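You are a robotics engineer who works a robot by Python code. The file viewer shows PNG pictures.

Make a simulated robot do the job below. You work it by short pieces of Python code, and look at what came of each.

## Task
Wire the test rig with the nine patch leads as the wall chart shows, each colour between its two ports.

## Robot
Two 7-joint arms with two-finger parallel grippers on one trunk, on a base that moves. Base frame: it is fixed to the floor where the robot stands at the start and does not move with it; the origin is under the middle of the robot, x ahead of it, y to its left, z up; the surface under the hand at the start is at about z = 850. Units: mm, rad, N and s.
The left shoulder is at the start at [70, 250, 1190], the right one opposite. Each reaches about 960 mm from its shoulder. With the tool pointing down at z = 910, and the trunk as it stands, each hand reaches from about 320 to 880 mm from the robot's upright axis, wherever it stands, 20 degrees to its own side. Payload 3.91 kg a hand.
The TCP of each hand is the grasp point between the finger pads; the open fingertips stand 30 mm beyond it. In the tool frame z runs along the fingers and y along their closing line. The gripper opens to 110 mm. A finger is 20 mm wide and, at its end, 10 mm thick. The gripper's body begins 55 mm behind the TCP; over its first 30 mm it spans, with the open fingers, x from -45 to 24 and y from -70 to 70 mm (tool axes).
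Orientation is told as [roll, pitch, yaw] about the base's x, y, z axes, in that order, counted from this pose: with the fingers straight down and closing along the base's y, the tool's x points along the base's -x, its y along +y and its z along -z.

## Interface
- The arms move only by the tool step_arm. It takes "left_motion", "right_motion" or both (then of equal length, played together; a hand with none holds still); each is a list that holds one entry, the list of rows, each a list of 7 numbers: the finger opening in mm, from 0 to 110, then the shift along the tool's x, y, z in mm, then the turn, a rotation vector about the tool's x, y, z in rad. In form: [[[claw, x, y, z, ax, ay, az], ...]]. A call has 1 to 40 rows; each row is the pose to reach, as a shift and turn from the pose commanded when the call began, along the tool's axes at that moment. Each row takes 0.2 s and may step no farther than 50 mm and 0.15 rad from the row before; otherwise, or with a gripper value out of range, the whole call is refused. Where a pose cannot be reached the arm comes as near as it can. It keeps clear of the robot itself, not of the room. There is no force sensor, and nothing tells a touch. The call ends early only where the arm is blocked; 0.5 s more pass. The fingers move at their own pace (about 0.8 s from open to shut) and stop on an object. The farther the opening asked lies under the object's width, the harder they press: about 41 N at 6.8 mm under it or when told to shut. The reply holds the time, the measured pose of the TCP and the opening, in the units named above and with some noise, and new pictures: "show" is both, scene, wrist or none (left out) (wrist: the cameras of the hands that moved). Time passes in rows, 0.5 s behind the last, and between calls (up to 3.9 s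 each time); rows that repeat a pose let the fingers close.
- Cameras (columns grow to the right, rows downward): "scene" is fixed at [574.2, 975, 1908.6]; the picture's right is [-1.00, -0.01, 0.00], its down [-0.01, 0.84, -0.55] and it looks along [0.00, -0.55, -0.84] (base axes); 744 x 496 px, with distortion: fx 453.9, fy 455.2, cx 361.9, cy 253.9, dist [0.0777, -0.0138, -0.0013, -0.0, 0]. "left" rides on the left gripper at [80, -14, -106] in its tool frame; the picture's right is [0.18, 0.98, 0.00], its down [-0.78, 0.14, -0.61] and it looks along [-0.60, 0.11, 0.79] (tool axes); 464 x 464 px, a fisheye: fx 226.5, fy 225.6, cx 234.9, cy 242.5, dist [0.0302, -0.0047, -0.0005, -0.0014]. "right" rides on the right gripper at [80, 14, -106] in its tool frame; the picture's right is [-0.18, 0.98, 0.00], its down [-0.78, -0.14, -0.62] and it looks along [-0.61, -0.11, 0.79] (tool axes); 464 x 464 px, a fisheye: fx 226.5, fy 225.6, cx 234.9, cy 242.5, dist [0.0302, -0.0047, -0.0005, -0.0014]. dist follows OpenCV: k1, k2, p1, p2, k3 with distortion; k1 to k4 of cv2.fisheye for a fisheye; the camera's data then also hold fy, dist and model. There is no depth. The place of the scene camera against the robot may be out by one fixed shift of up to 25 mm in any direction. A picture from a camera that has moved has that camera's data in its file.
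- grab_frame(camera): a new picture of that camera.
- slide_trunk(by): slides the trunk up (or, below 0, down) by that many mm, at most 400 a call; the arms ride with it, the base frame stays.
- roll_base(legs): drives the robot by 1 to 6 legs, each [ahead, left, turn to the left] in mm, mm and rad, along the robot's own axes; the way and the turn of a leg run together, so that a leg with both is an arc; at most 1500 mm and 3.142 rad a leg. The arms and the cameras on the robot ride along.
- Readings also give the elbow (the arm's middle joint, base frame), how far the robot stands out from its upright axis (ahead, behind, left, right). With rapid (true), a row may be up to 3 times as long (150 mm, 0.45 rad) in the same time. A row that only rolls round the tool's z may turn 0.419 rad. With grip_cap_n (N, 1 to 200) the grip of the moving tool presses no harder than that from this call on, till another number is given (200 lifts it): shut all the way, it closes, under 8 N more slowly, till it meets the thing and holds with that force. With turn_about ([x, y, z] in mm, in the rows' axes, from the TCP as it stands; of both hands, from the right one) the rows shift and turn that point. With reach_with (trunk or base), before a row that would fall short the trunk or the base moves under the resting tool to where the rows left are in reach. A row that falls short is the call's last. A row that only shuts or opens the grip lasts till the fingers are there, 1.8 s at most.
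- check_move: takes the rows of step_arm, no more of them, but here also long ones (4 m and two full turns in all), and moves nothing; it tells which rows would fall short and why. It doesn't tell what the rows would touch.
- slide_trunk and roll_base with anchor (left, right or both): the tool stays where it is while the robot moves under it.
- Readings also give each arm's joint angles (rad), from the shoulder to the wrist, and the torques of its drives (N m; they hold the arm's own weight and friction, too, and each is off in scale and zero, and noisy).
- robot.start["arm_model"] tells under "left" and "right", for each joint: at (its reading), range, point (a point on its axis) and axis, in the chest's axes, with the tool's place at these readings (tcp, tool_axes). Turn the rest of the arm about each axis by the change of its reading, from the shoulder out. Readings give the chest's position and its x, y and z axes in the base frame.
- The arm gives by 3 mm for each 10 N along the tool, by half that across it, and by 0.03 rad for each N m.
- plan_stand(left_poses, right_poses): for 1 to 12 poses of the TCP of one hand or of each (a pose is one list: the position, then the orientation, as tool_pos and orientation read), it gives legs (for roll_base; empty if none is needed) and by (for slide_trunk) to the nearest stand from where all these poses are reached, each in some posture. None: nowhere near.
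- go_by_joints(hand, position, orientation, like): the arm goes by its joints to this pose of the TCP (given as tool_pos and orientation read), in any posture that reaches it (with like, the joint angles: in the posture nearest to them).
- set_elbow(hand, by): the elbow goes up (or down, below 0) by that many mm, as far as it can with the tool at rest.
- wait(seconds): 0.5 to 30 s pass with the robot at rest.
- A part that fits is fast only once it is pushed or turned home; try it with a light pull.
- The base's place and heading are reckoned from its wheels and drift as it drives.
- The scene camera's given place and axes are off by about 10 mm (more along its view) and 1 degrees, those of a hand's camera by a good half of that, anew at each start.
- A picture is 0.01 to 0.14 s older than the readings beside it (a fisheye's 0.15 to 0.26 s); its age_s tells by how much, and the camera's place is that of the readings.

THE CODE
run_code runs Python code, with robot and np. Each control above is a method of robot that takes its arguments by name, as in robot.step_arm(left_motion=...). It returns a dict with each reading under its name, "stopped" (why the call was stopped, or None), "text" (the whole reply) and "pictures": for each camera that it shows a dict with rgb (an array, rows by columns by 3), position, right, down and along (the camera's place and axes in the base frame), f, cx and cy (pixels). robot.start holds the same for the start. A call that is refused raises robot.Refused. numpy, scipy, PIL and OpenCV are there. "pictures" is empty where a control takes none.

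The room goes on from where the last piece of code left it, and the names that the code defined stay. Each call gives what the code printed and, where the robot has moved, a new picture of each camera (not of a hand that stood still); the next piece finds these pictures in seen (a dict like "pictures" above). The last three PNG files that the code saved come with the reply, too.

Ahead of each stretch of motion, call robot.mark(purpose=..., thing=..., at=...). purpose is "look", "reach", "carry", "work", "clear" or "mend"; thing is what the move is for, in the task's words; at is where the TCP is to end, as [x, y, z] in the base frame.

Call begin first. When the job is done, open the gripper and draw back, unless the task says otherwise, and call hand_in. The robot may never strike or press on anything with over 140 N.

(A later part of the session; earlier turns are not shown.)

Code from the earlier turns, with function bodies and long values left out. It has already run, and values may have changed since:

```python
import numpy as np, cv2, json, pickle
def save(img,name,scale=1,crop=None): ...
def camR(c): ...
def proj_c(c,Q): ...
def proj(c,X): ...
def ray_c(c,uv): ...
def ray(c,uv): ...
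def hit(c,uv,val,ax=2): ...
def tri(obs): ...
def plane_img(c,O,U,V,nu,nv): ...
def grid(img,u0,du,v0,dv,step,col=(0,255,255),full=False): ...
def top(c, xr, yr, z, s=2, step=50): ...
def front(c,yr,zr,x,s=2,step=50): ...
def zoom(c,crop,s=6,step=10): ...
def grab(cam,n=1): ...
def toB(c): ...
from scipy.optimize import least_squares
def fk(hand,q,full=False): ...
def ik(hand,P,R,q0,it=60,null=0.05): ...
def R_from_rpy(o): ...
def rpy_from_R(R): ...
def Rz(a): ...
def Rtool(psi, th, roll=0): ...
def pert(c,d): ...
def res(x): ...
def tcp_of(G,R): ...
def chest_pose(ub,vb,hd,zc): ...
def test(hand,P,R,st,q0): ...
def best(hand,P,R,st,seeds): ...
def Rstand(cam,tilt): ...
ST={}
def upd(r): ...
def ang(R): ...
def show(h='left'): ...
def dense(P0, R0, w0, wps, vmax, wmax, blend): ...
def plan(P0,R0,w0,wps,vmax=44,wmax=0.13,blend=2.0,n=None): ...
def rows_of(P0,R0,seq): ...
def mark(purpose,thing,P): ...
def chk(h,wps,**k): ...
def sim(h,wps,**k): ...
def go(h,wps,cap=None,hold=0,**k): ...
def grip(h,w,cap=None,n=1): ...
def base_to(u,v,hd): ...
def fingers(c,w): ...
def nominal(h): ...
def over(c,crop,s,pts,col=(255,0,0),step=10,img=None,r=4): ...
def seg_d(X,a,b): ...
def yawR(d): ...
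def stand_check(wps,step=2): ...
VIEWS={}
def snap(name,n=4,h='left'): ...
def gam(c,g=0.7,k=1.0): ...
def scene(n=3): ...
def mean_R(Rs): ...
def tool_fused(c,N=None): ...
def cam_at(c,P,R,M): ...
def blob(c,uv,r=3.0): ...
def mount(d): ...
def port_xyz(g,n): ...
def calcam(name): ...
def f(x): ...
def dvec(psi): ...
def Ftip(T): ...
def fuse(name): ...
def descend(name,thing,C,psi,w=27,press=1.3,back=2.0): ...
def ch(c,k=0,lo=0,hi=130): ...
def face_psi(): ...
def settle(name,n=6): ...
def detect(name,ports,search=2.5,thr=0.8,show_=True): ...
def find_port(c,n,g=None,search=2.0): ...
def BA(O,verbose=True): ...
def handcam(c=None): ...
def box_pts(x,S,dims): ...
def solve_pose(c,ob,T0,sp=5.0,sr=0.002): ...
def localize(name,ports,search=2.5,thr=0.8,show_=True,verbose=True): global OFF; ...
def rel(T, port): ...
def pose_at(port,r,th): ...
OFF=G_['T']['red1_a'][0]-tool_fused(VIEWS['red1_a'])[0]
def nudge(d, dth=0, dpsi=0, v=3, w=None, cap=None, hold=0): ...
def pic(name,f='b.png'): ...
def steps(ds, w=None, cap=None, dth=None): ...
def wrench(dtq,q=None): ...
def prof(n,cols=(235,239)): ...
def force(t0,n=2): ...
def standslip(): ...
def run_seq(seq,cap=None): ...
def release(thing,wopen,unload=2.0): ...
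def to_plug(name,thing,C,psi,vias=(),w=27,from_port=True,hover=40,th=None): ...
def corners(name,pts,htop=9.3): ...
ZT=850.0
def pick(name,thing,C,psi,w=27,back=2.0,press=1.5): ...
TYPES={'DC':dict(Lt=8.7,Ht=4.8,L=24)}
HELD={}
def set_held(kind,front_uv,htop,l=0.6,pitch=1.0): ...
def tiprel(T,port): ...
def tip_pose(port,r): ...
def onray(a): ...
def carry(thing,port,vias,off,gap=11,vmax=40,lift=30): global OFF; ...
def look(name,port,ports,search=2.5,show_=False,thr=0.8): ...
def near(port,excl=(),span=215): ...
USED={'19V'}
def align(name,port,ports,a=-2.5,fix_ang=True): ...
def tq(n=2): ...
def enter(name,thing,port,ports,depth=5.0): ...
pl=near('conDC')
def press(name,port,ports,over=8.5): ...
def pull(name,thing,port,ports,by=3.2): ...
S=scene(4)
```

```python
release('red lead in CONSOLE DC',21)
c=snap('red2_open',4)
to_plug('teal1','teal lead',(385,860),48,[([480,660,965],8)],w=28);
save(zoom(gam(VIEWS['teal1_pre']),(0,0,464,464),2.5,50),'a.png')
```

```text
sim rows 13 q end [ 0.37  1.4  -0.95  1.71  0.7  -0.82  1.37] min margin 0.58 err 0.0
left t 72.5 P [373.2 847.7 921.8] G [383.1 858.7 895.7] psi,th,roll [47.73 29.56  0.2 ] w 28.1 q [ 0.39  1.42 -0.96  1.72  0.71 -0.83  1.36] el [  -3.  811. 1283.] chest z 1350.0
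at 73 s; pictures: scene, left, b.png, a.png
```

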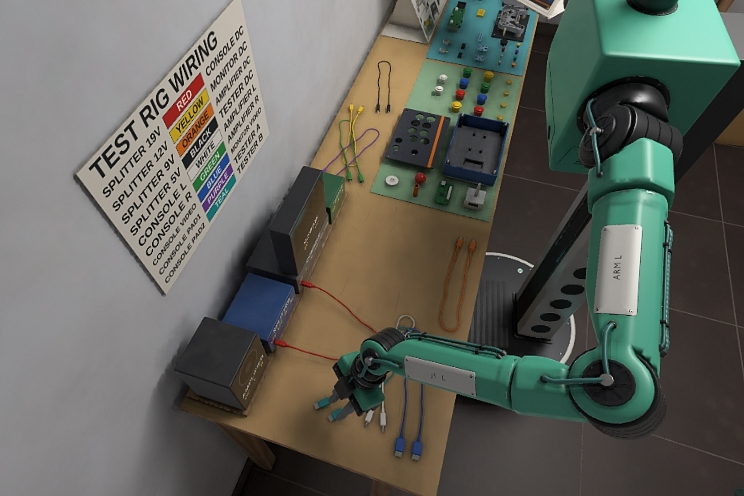

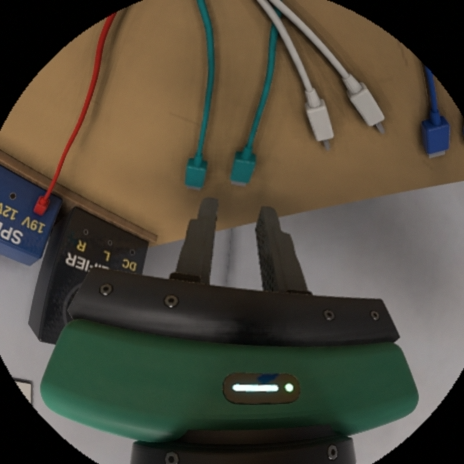

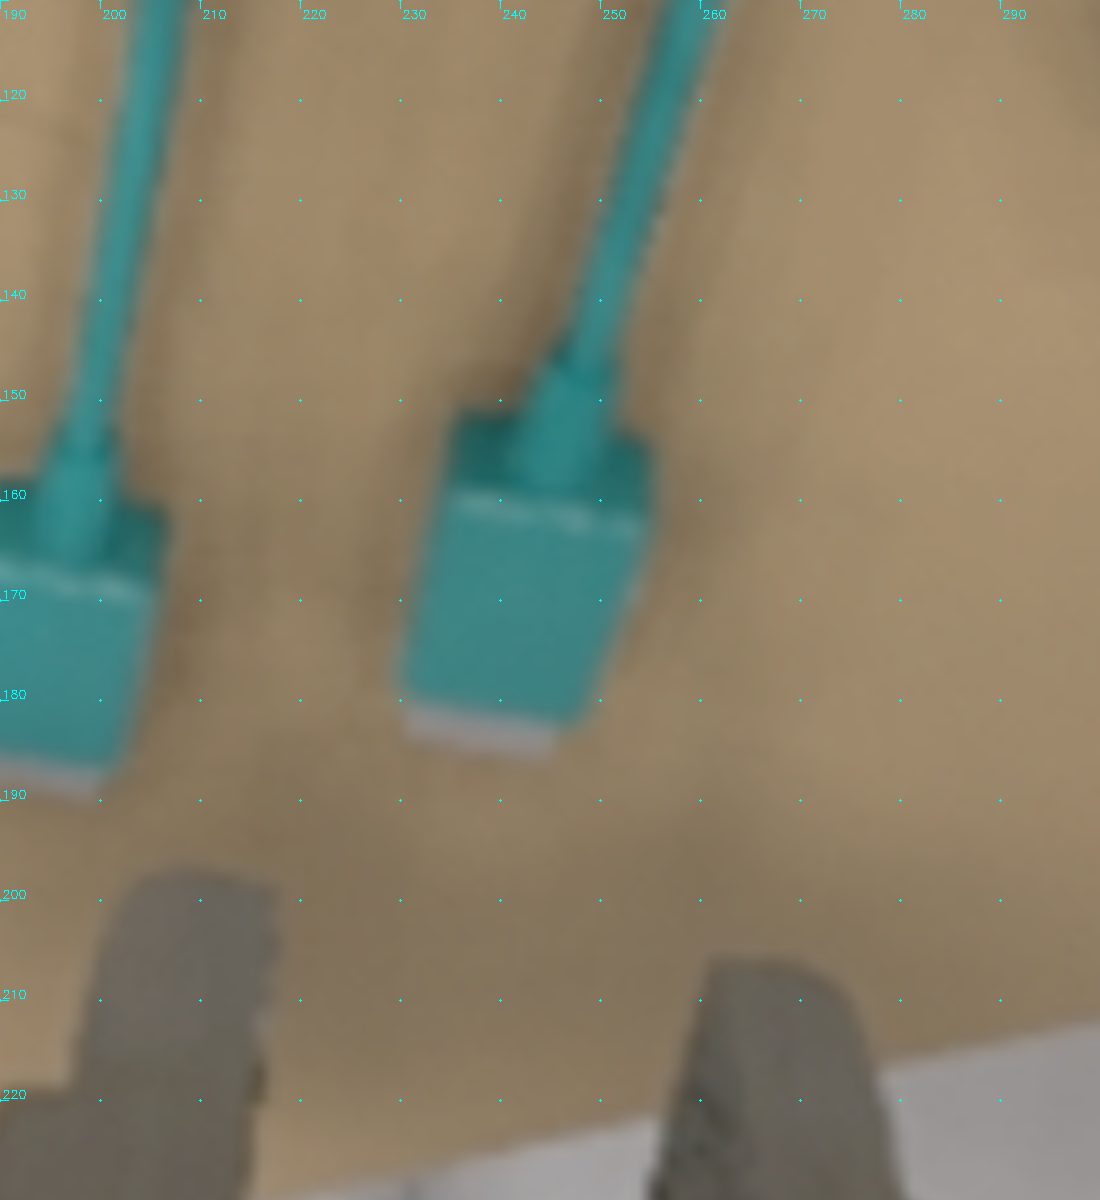

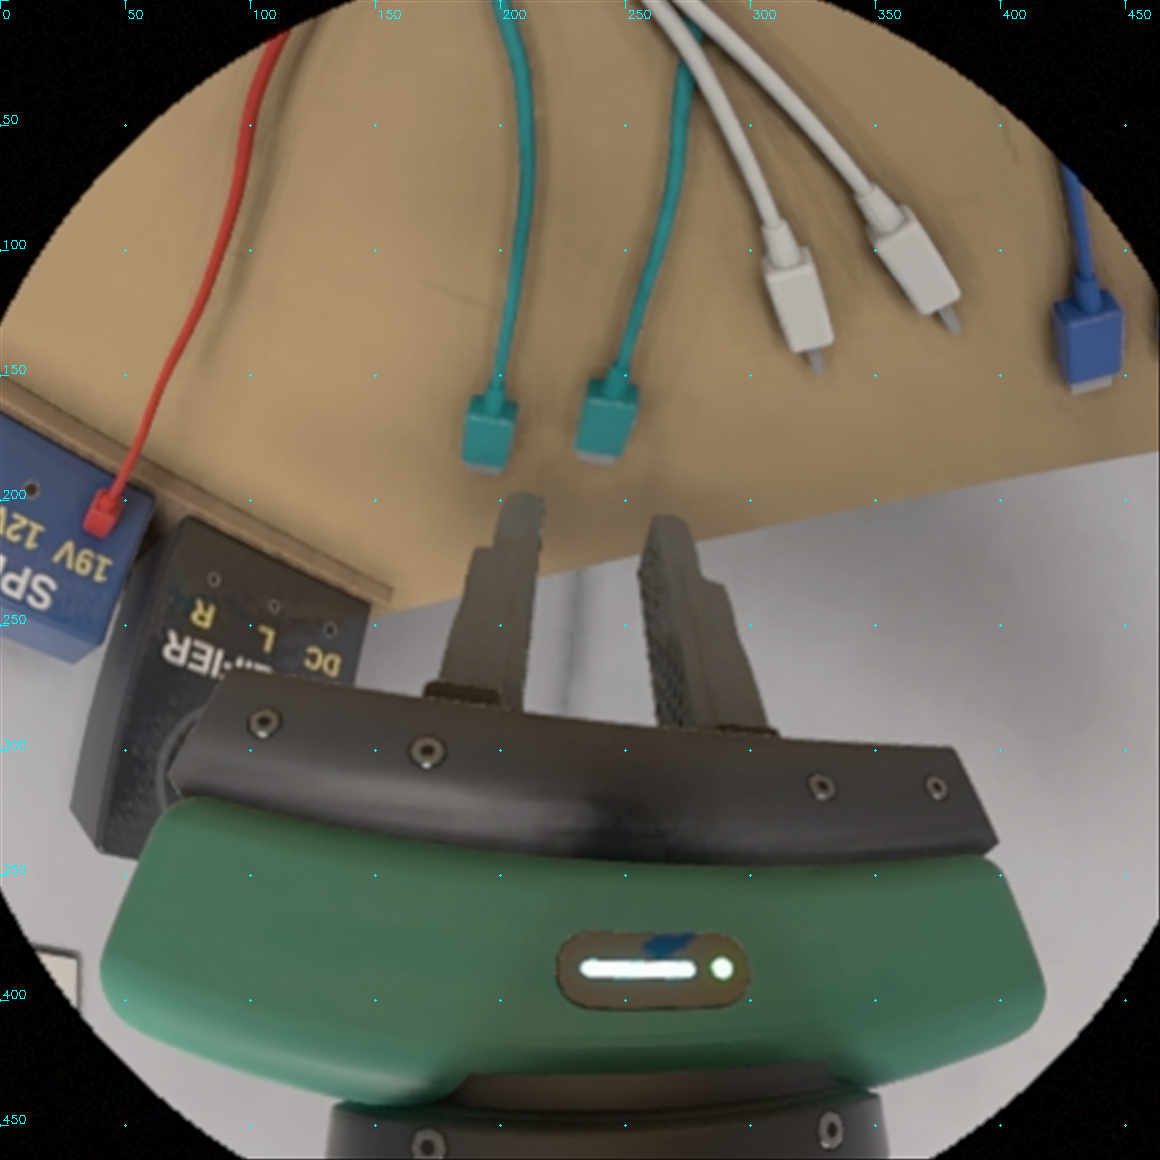

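```python
def boxfit(c,ob,z0):
    def f(x):
        R=Rz(x[2]); return np.concatenate([proj(c,np.array([x[0],x[1],z0+x[5]/2])+R@(np.array(s)*x[3:6]/2))[0]-uv for s,uv in ob])
    X=hit(c,[o[1] for o in ob[:4]],z0+9); d=X[2]+X[3]-X[0]-X[1]
    s=least_squares(f,[*X.mean(0)[:2],np.arctan2(d[1],d[0]),24,12,9]); print('box',s.x.round(2),'psi %.1f'%np.degrees(s.x[2]),'res %.2f'%np.abs(s.fun).max()); return s.x
SG=[(-1,-1,1),(-1,1,1),(1,-1,1),(1,1,1),(-1,-1,-1),(-1,1,-1)]
c=calcam('teal1_pre'); pts=[(234,158.5),(255.5,162.2),(229.3,180),(248.5,183),(235.3,150.7),(255,154.2)]
x=boxfit(c,list(zip(SG,pts)),ZT)
for h in(6,6.5,7): 
    X=hit(c,[(230.5,184),(245.5,186)],ZT+h); print(h,((X-[x[0],x[1],0])@Rz(x[2])).round(1).tolist())
C,psi=corners('teal1_pre',pts[:4],x[5])
pick('teal1','teal lead',C,psi,27)
```

```text
box [382.32 857.67   0.84  25.73  15.5    8.33] psi 48.3 res 0.53
6 [[21.0, -6.1, 856.0], [20.6, 6.8, 856.0]]
6.5 [[20.4, -6.1, 856.5], [19.9, 6.7, 856.5]]
7 [[19.7, -6.1, 857.0], [19.3, 6.6, 857.0]]
C [382.3 857.7 858.3] psi 48.2 L 25.8 W 15.8 15.9
left t 74.7 P [371.4 846.8 879.9] G [381.4 858.  854. ] psi,th,roll [48.3  30.25 -0.  ] w 28.1 q [ 0.38  1.35 -1.03  1.65  0.62 -0.78  1.43] el [   4.  805. 1257.] chest z 1351.0
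F cmd [380.95 856.2  853.5 ] F meas [381.13 857.28 854.75] [48.31 30.33 -0.02] [ 6.17 17.95  5.88  2.45  0.16  0.3   0.26]
grip [381.33 855.95 854.9 ] [48.3  30.55  0.02] w 14.6
at 76 s; pictures: scene, left, a.png
```

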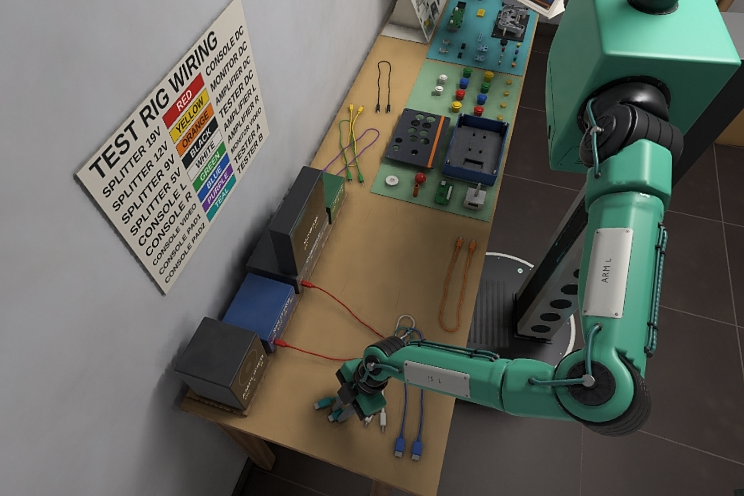

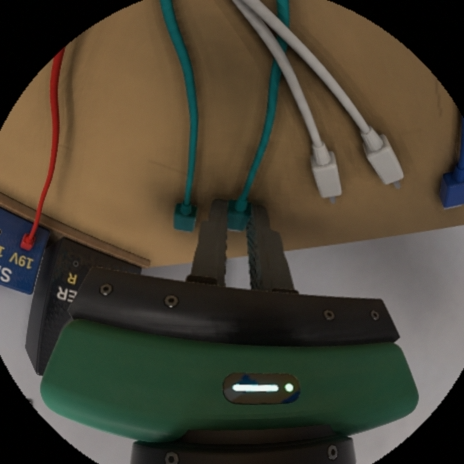

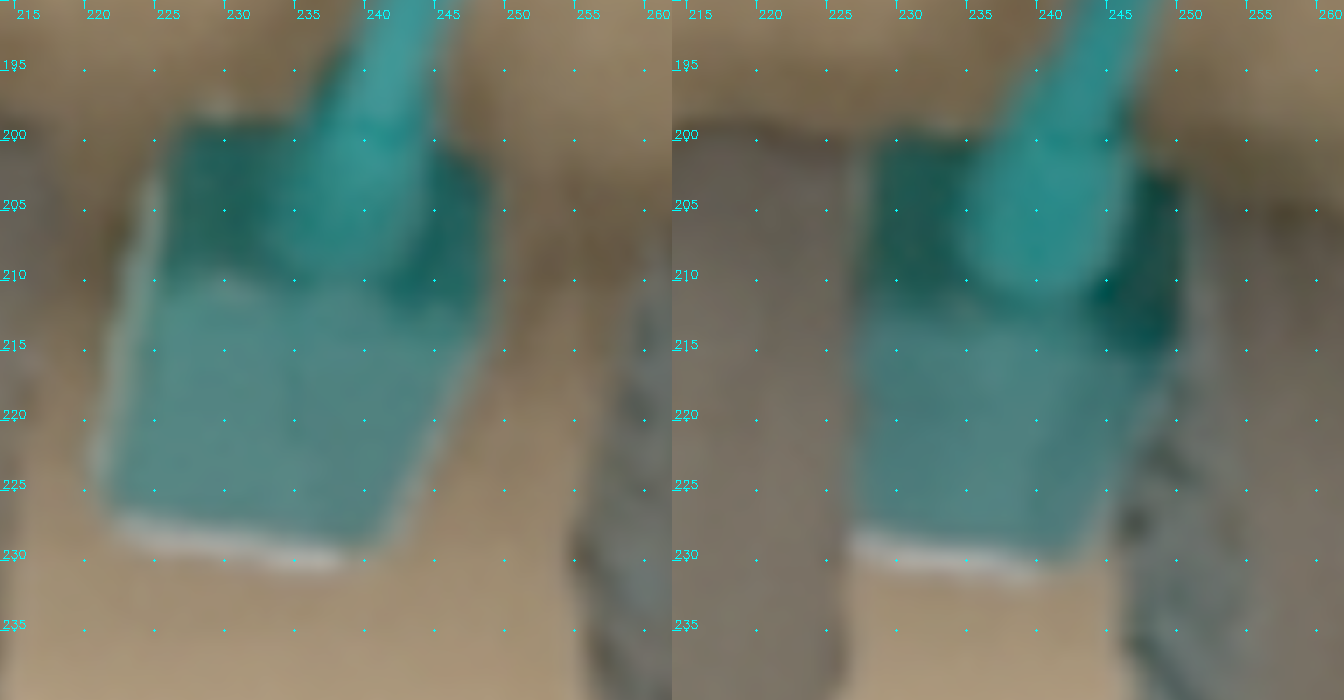

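```python
TYPES['USB']=dict(Lt=8.0,Ht=4.7,L=26)
def edges(rear,front,h): 
    X=hit(handcam(),[rear,front],h); print('rear a %.1f front a %.1f L %.1f'%(X[0,0],X[1,0],X[1,0]-X[0,0]))
edges((238,214.7),(236,229.8),3.3); edges((238,211.6),(236,227.4),1.4); edges((238,213.3),(236,229.3),3.2)
set_held('USB',(236,229.5),3.1)
carry('teal lead to CONSOLE PAD2','PAD2',[([350,800,990],35),([400,520,1000],5)],[2,-2,0])
pl=near('PAD2'); look('teal1_a','PAD2',pl,5,True); pic('teal1_a')
S=scene(4); save(top(gam(S),(130,620),(200,960),856,2,50),'a.png')
```

```text
rear a -5.7 front a 17.4 L 23.1
rear a -6.5 front a 17.2 L 23.7
rear a -7.4 front a 16.8 L 24.1
shoulder a 17.3 tip [25.31  0.6  -1.74] slope 0.47
sim rows 22 q end [ 0.64  0.68 -1.12  1.85  0.44 -1.21  0.94] min margin 0.17 err 0.0
left t 81.2 P [530.1 415.9 916.5] G [545.4 415.8 890.7] psi,th,roll [ 0.48 30.83 -0.34] w 14.6 q [ 0.64  0.69 -1.12  1.86  0.44 -1.21  0.94] el [ 174.  683. 1097.] chest z 1349.0
PAD1 -
PAD1 -
teal1_a n 6 rms 0.07 max 0.15 OFF [ 3.1 -5.4 -0.9] drot [-0.0002  0.     -0.001 ]
  tip [-9.57 -1.77  3.22] off ray [-1.77 -1.28] ang [ 0.13 30.82 -0.3 ] w 14.6
at 82 s; pictures: scene, left, ports.png, b.png, a.png
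```

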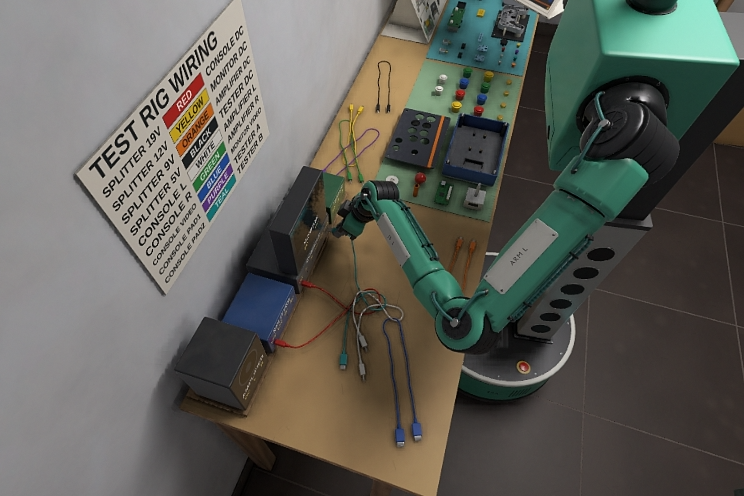

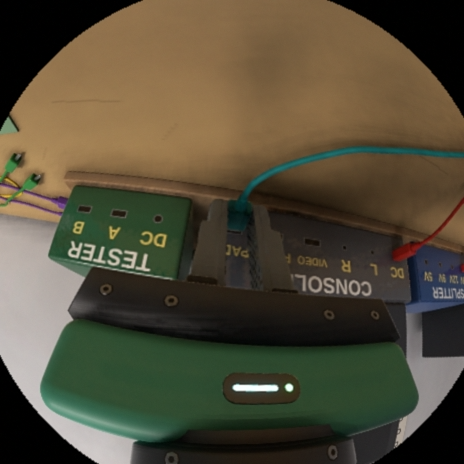

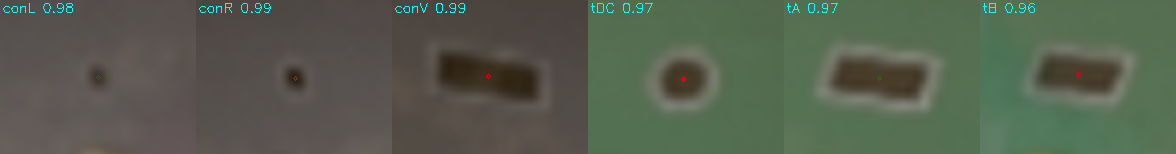

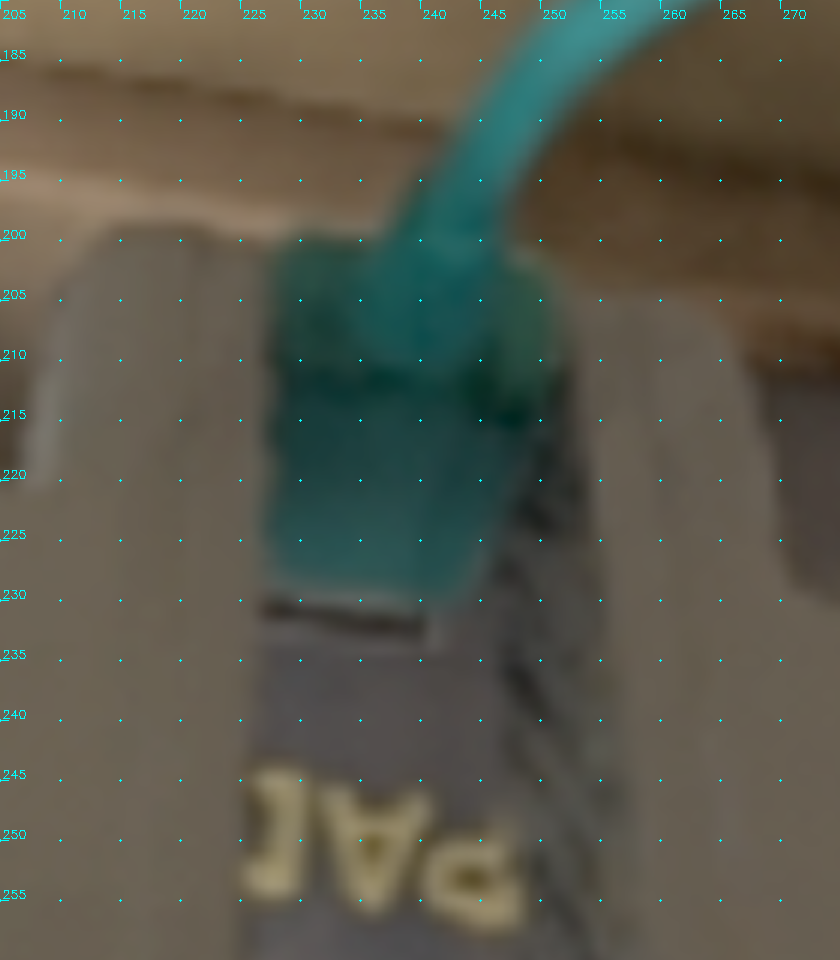

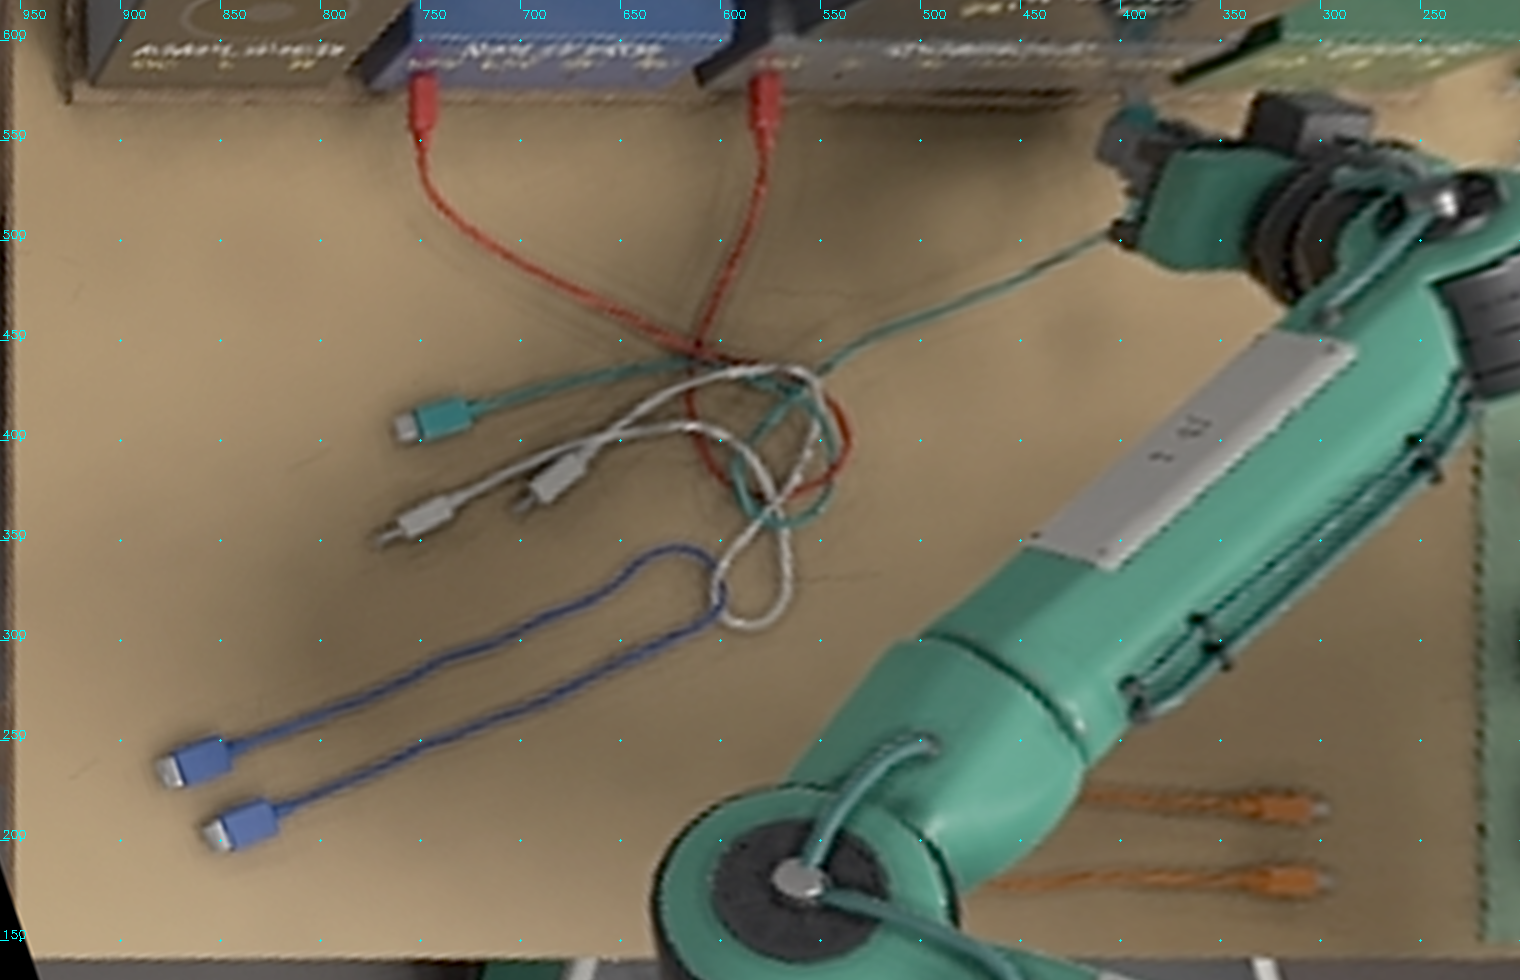

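```python
pl=near('PAD2',['PAD1'])
def approach(name,thing,port,pl,depth=6.0):
    r=align(name+'_b',port,pl); e=(r-onray(r[0]))[1:]
    if np.abs(e).max()>1.3: print('off line, stop'); return
    r=enter(name+'_c',thing,port,pl,depth); pic(name+'_c')
approach('teal1','teal lead into CONSOLE PAD2','PAD2',pl)
```

```text
teal1_b n 6 rms 0.03 max 0.06 OFF [ 3.5 -5.3  0.3] drot [ 0.0007 -0.     -0.0011]
  tip [-2.11 -0.02  1.53] off ray [-0.02  0.54] ang [ 0.09 30.88 -0.31] w 14.6
teal1_c n 6 rms 0.05 max 0.08 OFF [ 3.3 -5.2 -0.5] drot [ 0.001   0.     -0.0016]
  tip [ 2.77 -0.09  0.15] off ray [-0.09  1.45] ang [ 0.16 30.59 -0.29] w 14.6
  force [ 8.6 -1.1 -3.1]
at 85 s; pictures: scene, left, b.png
```

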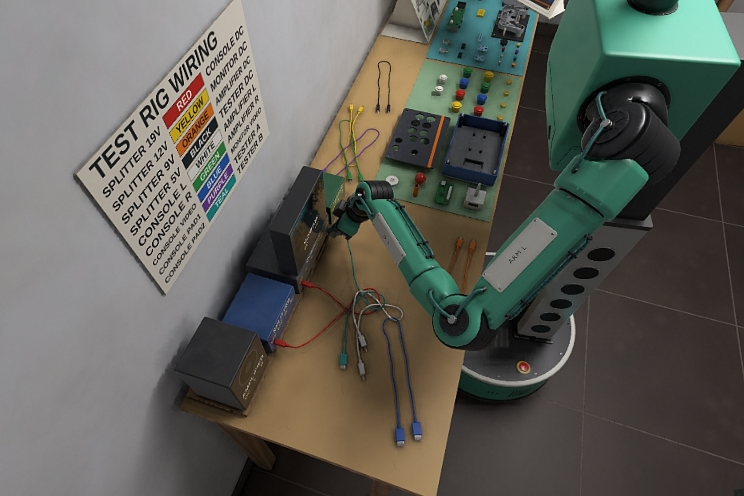

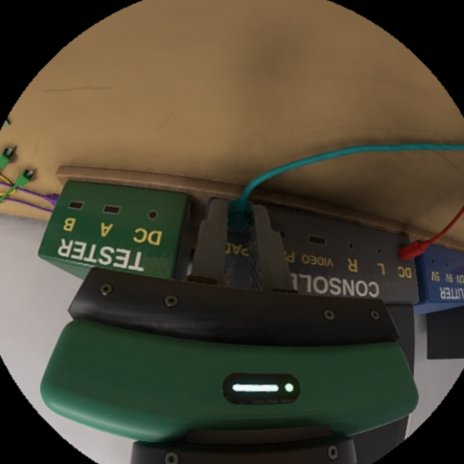

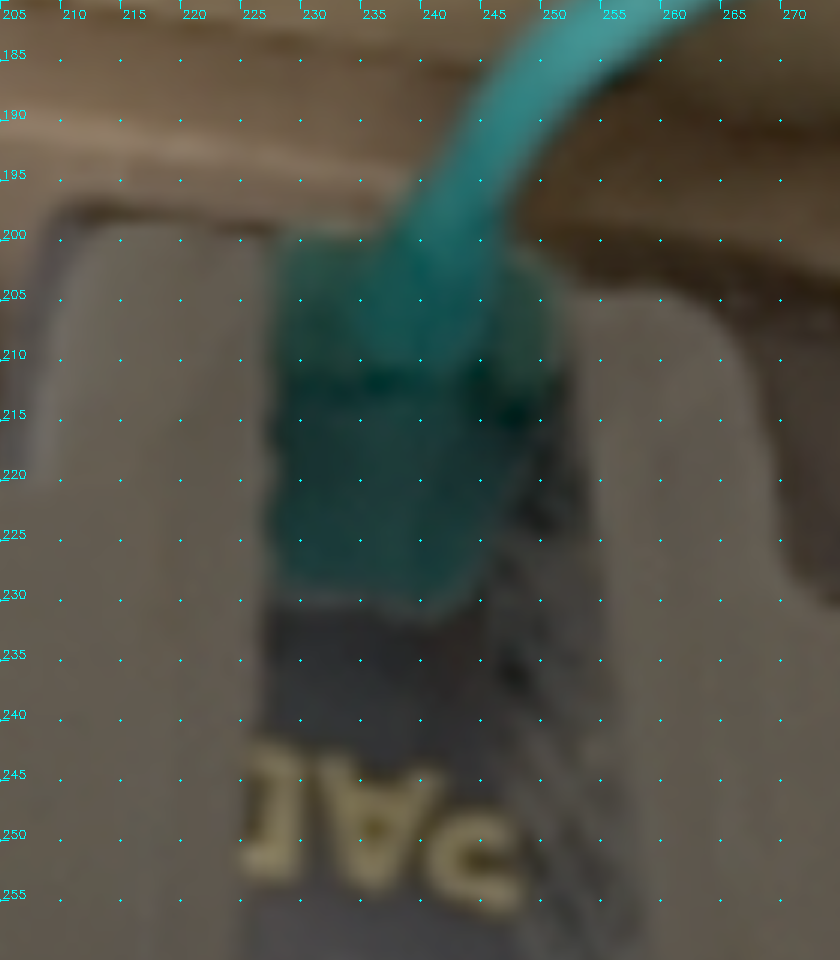

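```python
def finish(name,thing,port,pl,over=9.0,by=3.0):
    r=press(name+'_d',port,pl,over)
    if abs(r[0]-HELD['home_exp']+0.5)>1.3: print('depth not as expected, stop'); pic(name+'_d'); return False
    r=pull(name+'_e',thing,port,pl,by); pic(name+'_e')
    ok=r[0]>HELD['home']-0.5
    if ok: USED.add(port)
    print('HOLDS' if ok else 'CAME LOOSE'); return ok
finish('teal1','teal lead in CONSOLE PAD2','PAD2',pl)
S=scene(5); save(top(gam(S),(270,600),(480,800),856,4,25),'a.png')
```

```text
teal1_d n 6 rms 0.07 max 0.12 OFF [ 3.9 -6.2 -0.6] drot [ 0.0002 -0.     -0.0026]
  tip [7.75 0.06 0.23] off ray [0.06 3.88] ang [ 0.07 29.7  -0.13] w 14.6
  expected home 7.7 force [20.9 -2.2 -1.7]
teal1_e n 6 rms 0.05 max 0.12 OFF [ 4.1 -5.9 -0. ] drot [-0.0004 -0.     -0.0016]
  tip [7.64 0.03 0.29] off ray [0.03 3.89] ang [ 0.08 31.08 -0.29] w 14.6
  moved by -0.11 force [-5.6 -0.8  1.7]
HOLDS
at 88 s; pictures: scene, left, b.png, a.png
```

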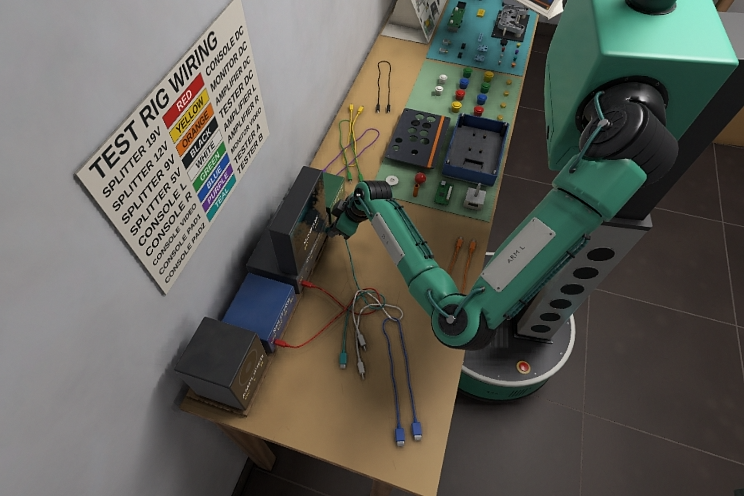

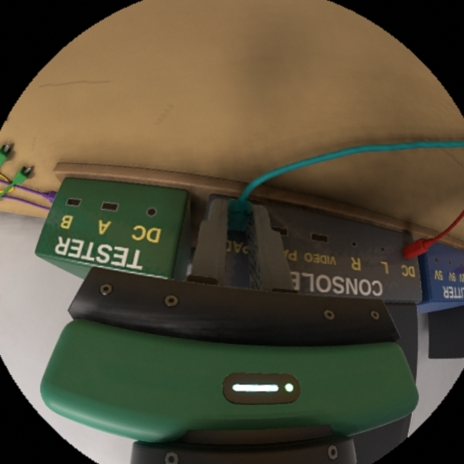

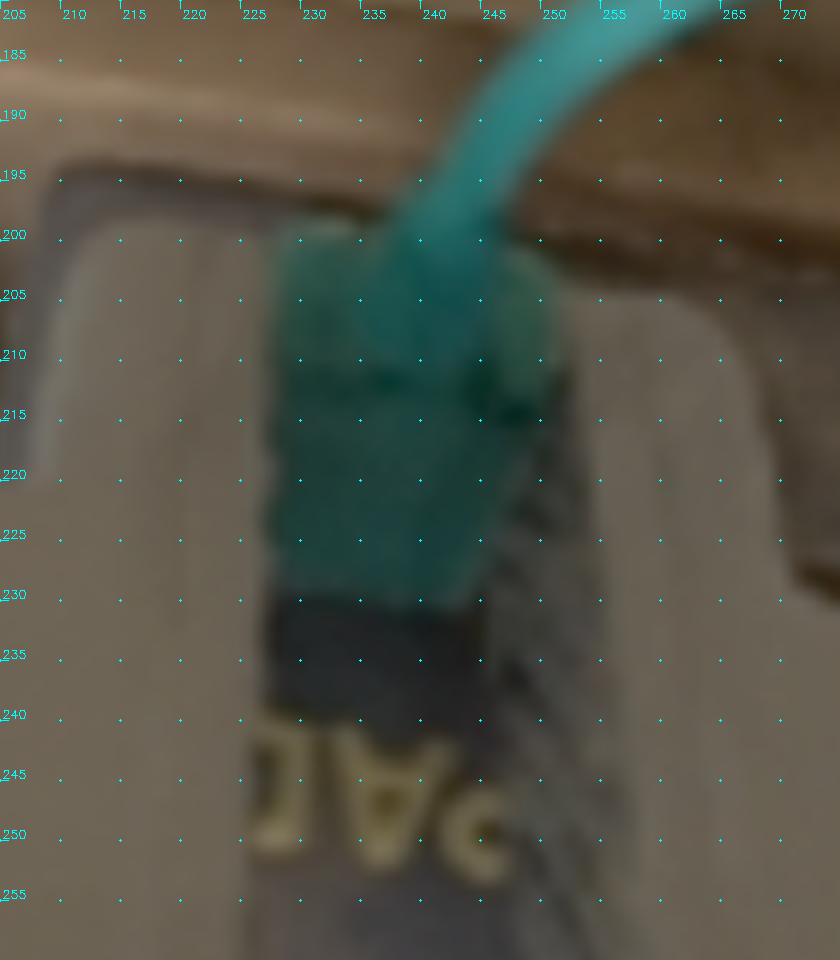

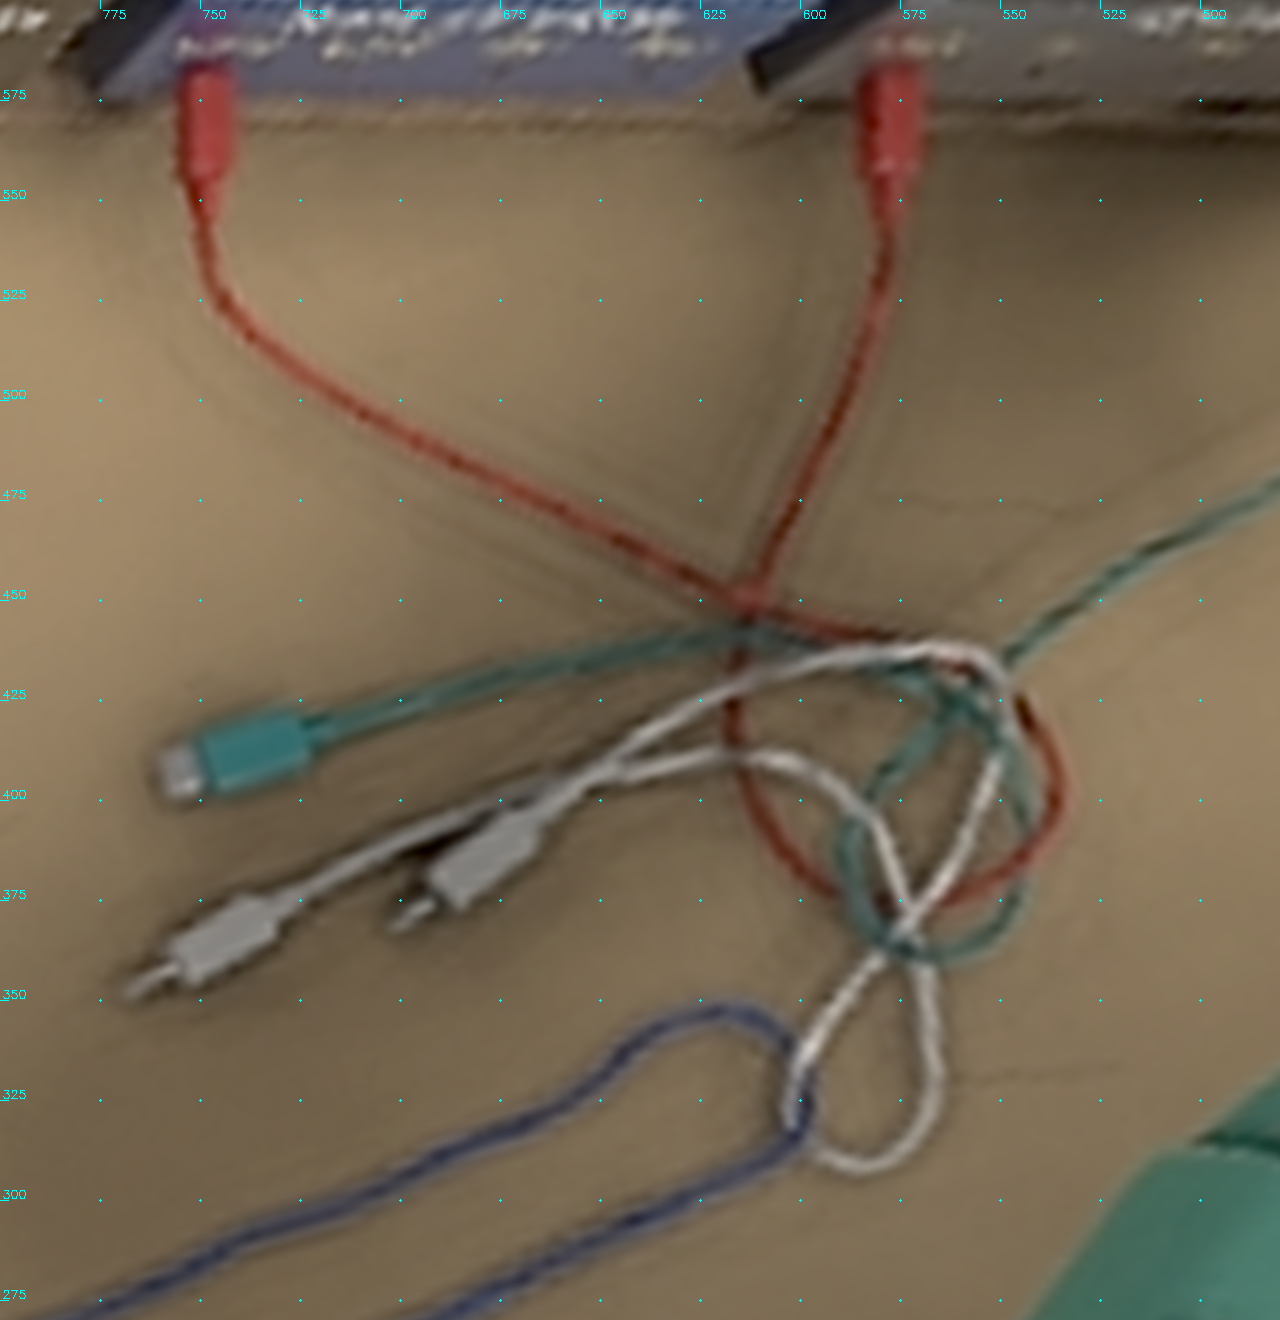

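```python
release('teal lead in CONSOLE PAD2',25)
c=snap('teal1_open',4)
to_plug('white1','white lead',(365,745),115,[([470,500,985],25),([400,690,975],85)],w=28);
save(zoom(gam(VIEWS['white1_pre']),(0,0,464,464),2.5,50),'a.png')
```

```text
sim rows 21 q end [ 0.58  1.08 -1.    1.73  0.77 -1.71  2.45] min margin 0.25 err 0.0
left t 93.8 P [373.5 727.9 921. ] G [367.1 741.5 895.1] psi,th,roll [114.76  30.19   0.1 ] w 27.8 q [ 0.32  0.96 -0.61  1.74  0.58 -1.85  2.3 ] el [  58.  745. 1131.] chest z 1351.0
at 94 s; pictures: scene, left, b.png, a.png
```

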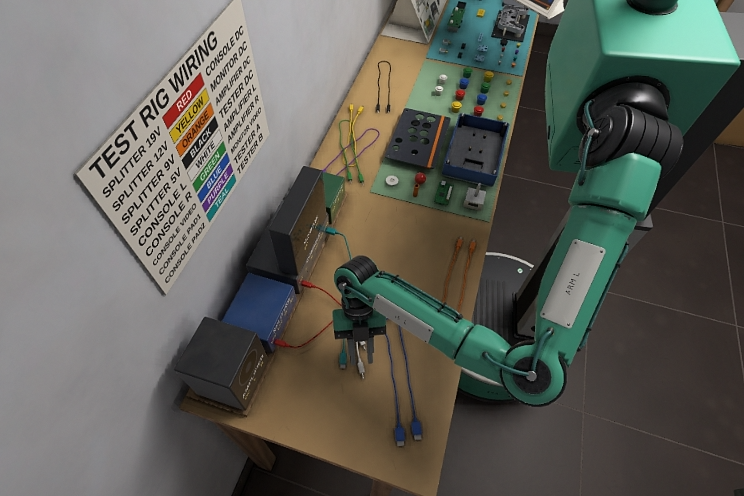

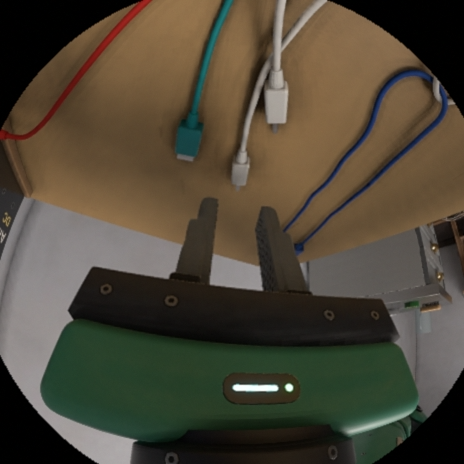

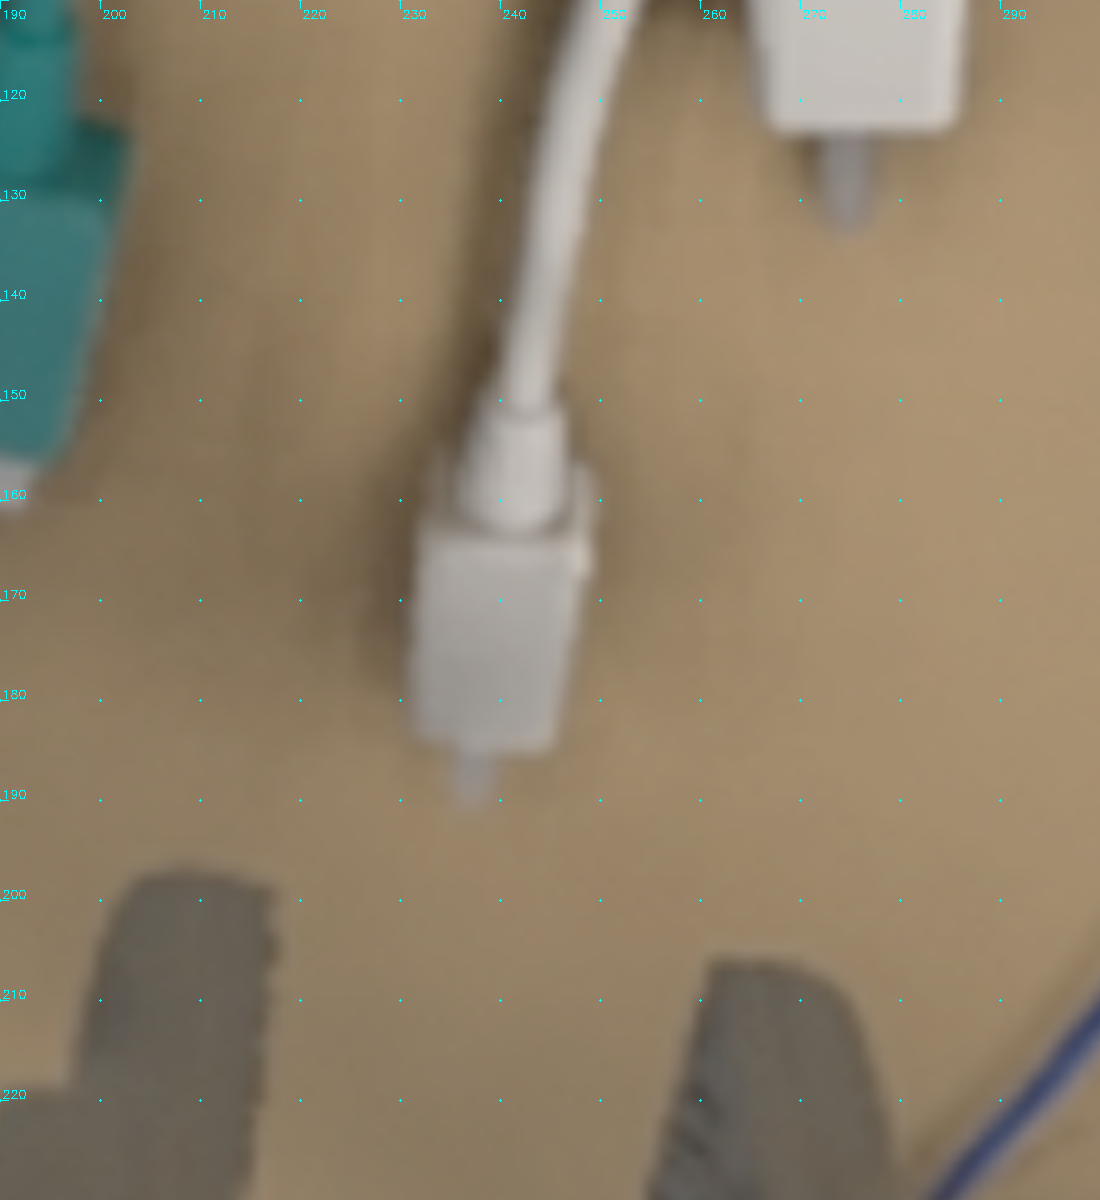

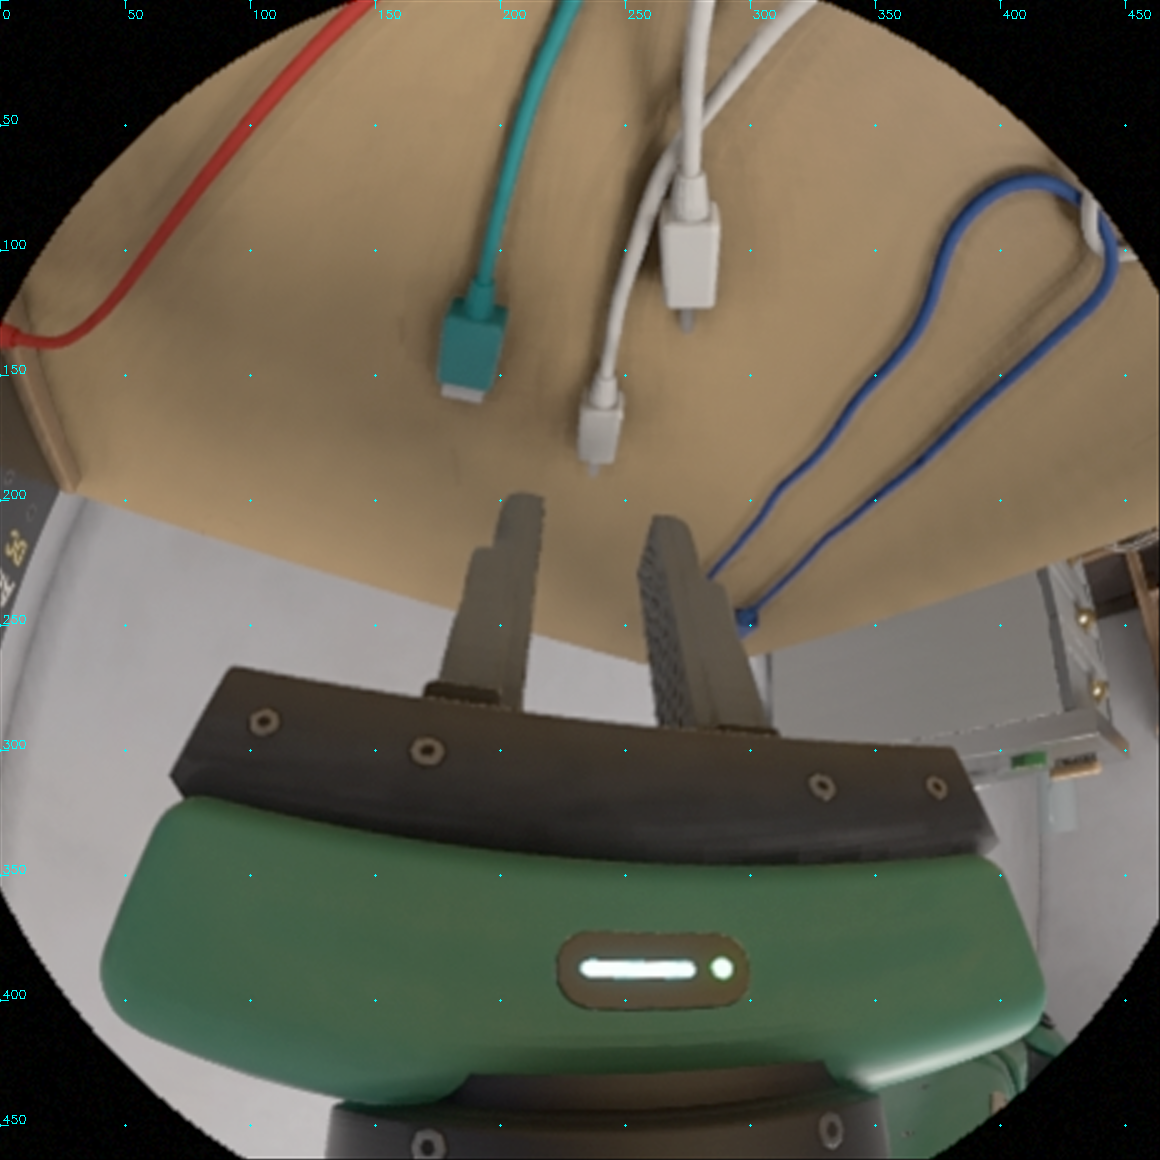

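```python
c=calcam('white1_pre'); pts=[(232,163.2),(248.7,164.3),(231,184.3),(245.7,185.7),(233.3,155),(249,156)]
x=boxfit(c,list(zip(SG,pts)),ZT)
for h in(5.5,6,6.5): 
    X=hit(c,[(237,191)],ZT+h); print(h,((X-[x[0],x[1],0])@Rz(x[2])).round(1).tolist())
C,psi=corners('white1_pre',pts[:4],9.0)
pick('white1','white lead',C,psi,27)
save(np.hstack([zoom(gam(VIEWS['white1_pre'],0.6),(395,55,464,125),9,10),zoom(gam(VIEWS['white1_grip'],0.6),(395,85,464,155),9,10)]),'b.png')
```

```text
box [366.19 743.89   2.12  26.24  11.96   8.51] psi 121.5 res 0.24
5.5 [[26.2, -0.8, 855.5]]
6 [[25.5, -0.8, 856.0]]
6.5 [[24.8, -0.8, 856.5]]
C [366.5 743.4 859. ] psi 121.3 L 26.1 W 12.0 12.0
left t 95.8 P [375.9 728.8 880.2] G [368.  741.6 854.2] psi,th,roll [121.58  30.02   0.1 ] w 27.8 q [ 0.33  0.9  -0.63  1.63  0.56 -1.82  2.37] el [  68.  731. 1111.] chest z 1349.0
F cmd [367.56 741.68 853.5 ] F meas [367.73 741.73 854.51] [121.53  30.06   0.07] [11.63 14.01  7.44  4.63 -0.37  0.    0.21]
grip [368.21 742.67 854.33] [121.49  29.93   0.01] w 11.0
at 97 s; pictures: scene, left, a.png, b.png
```

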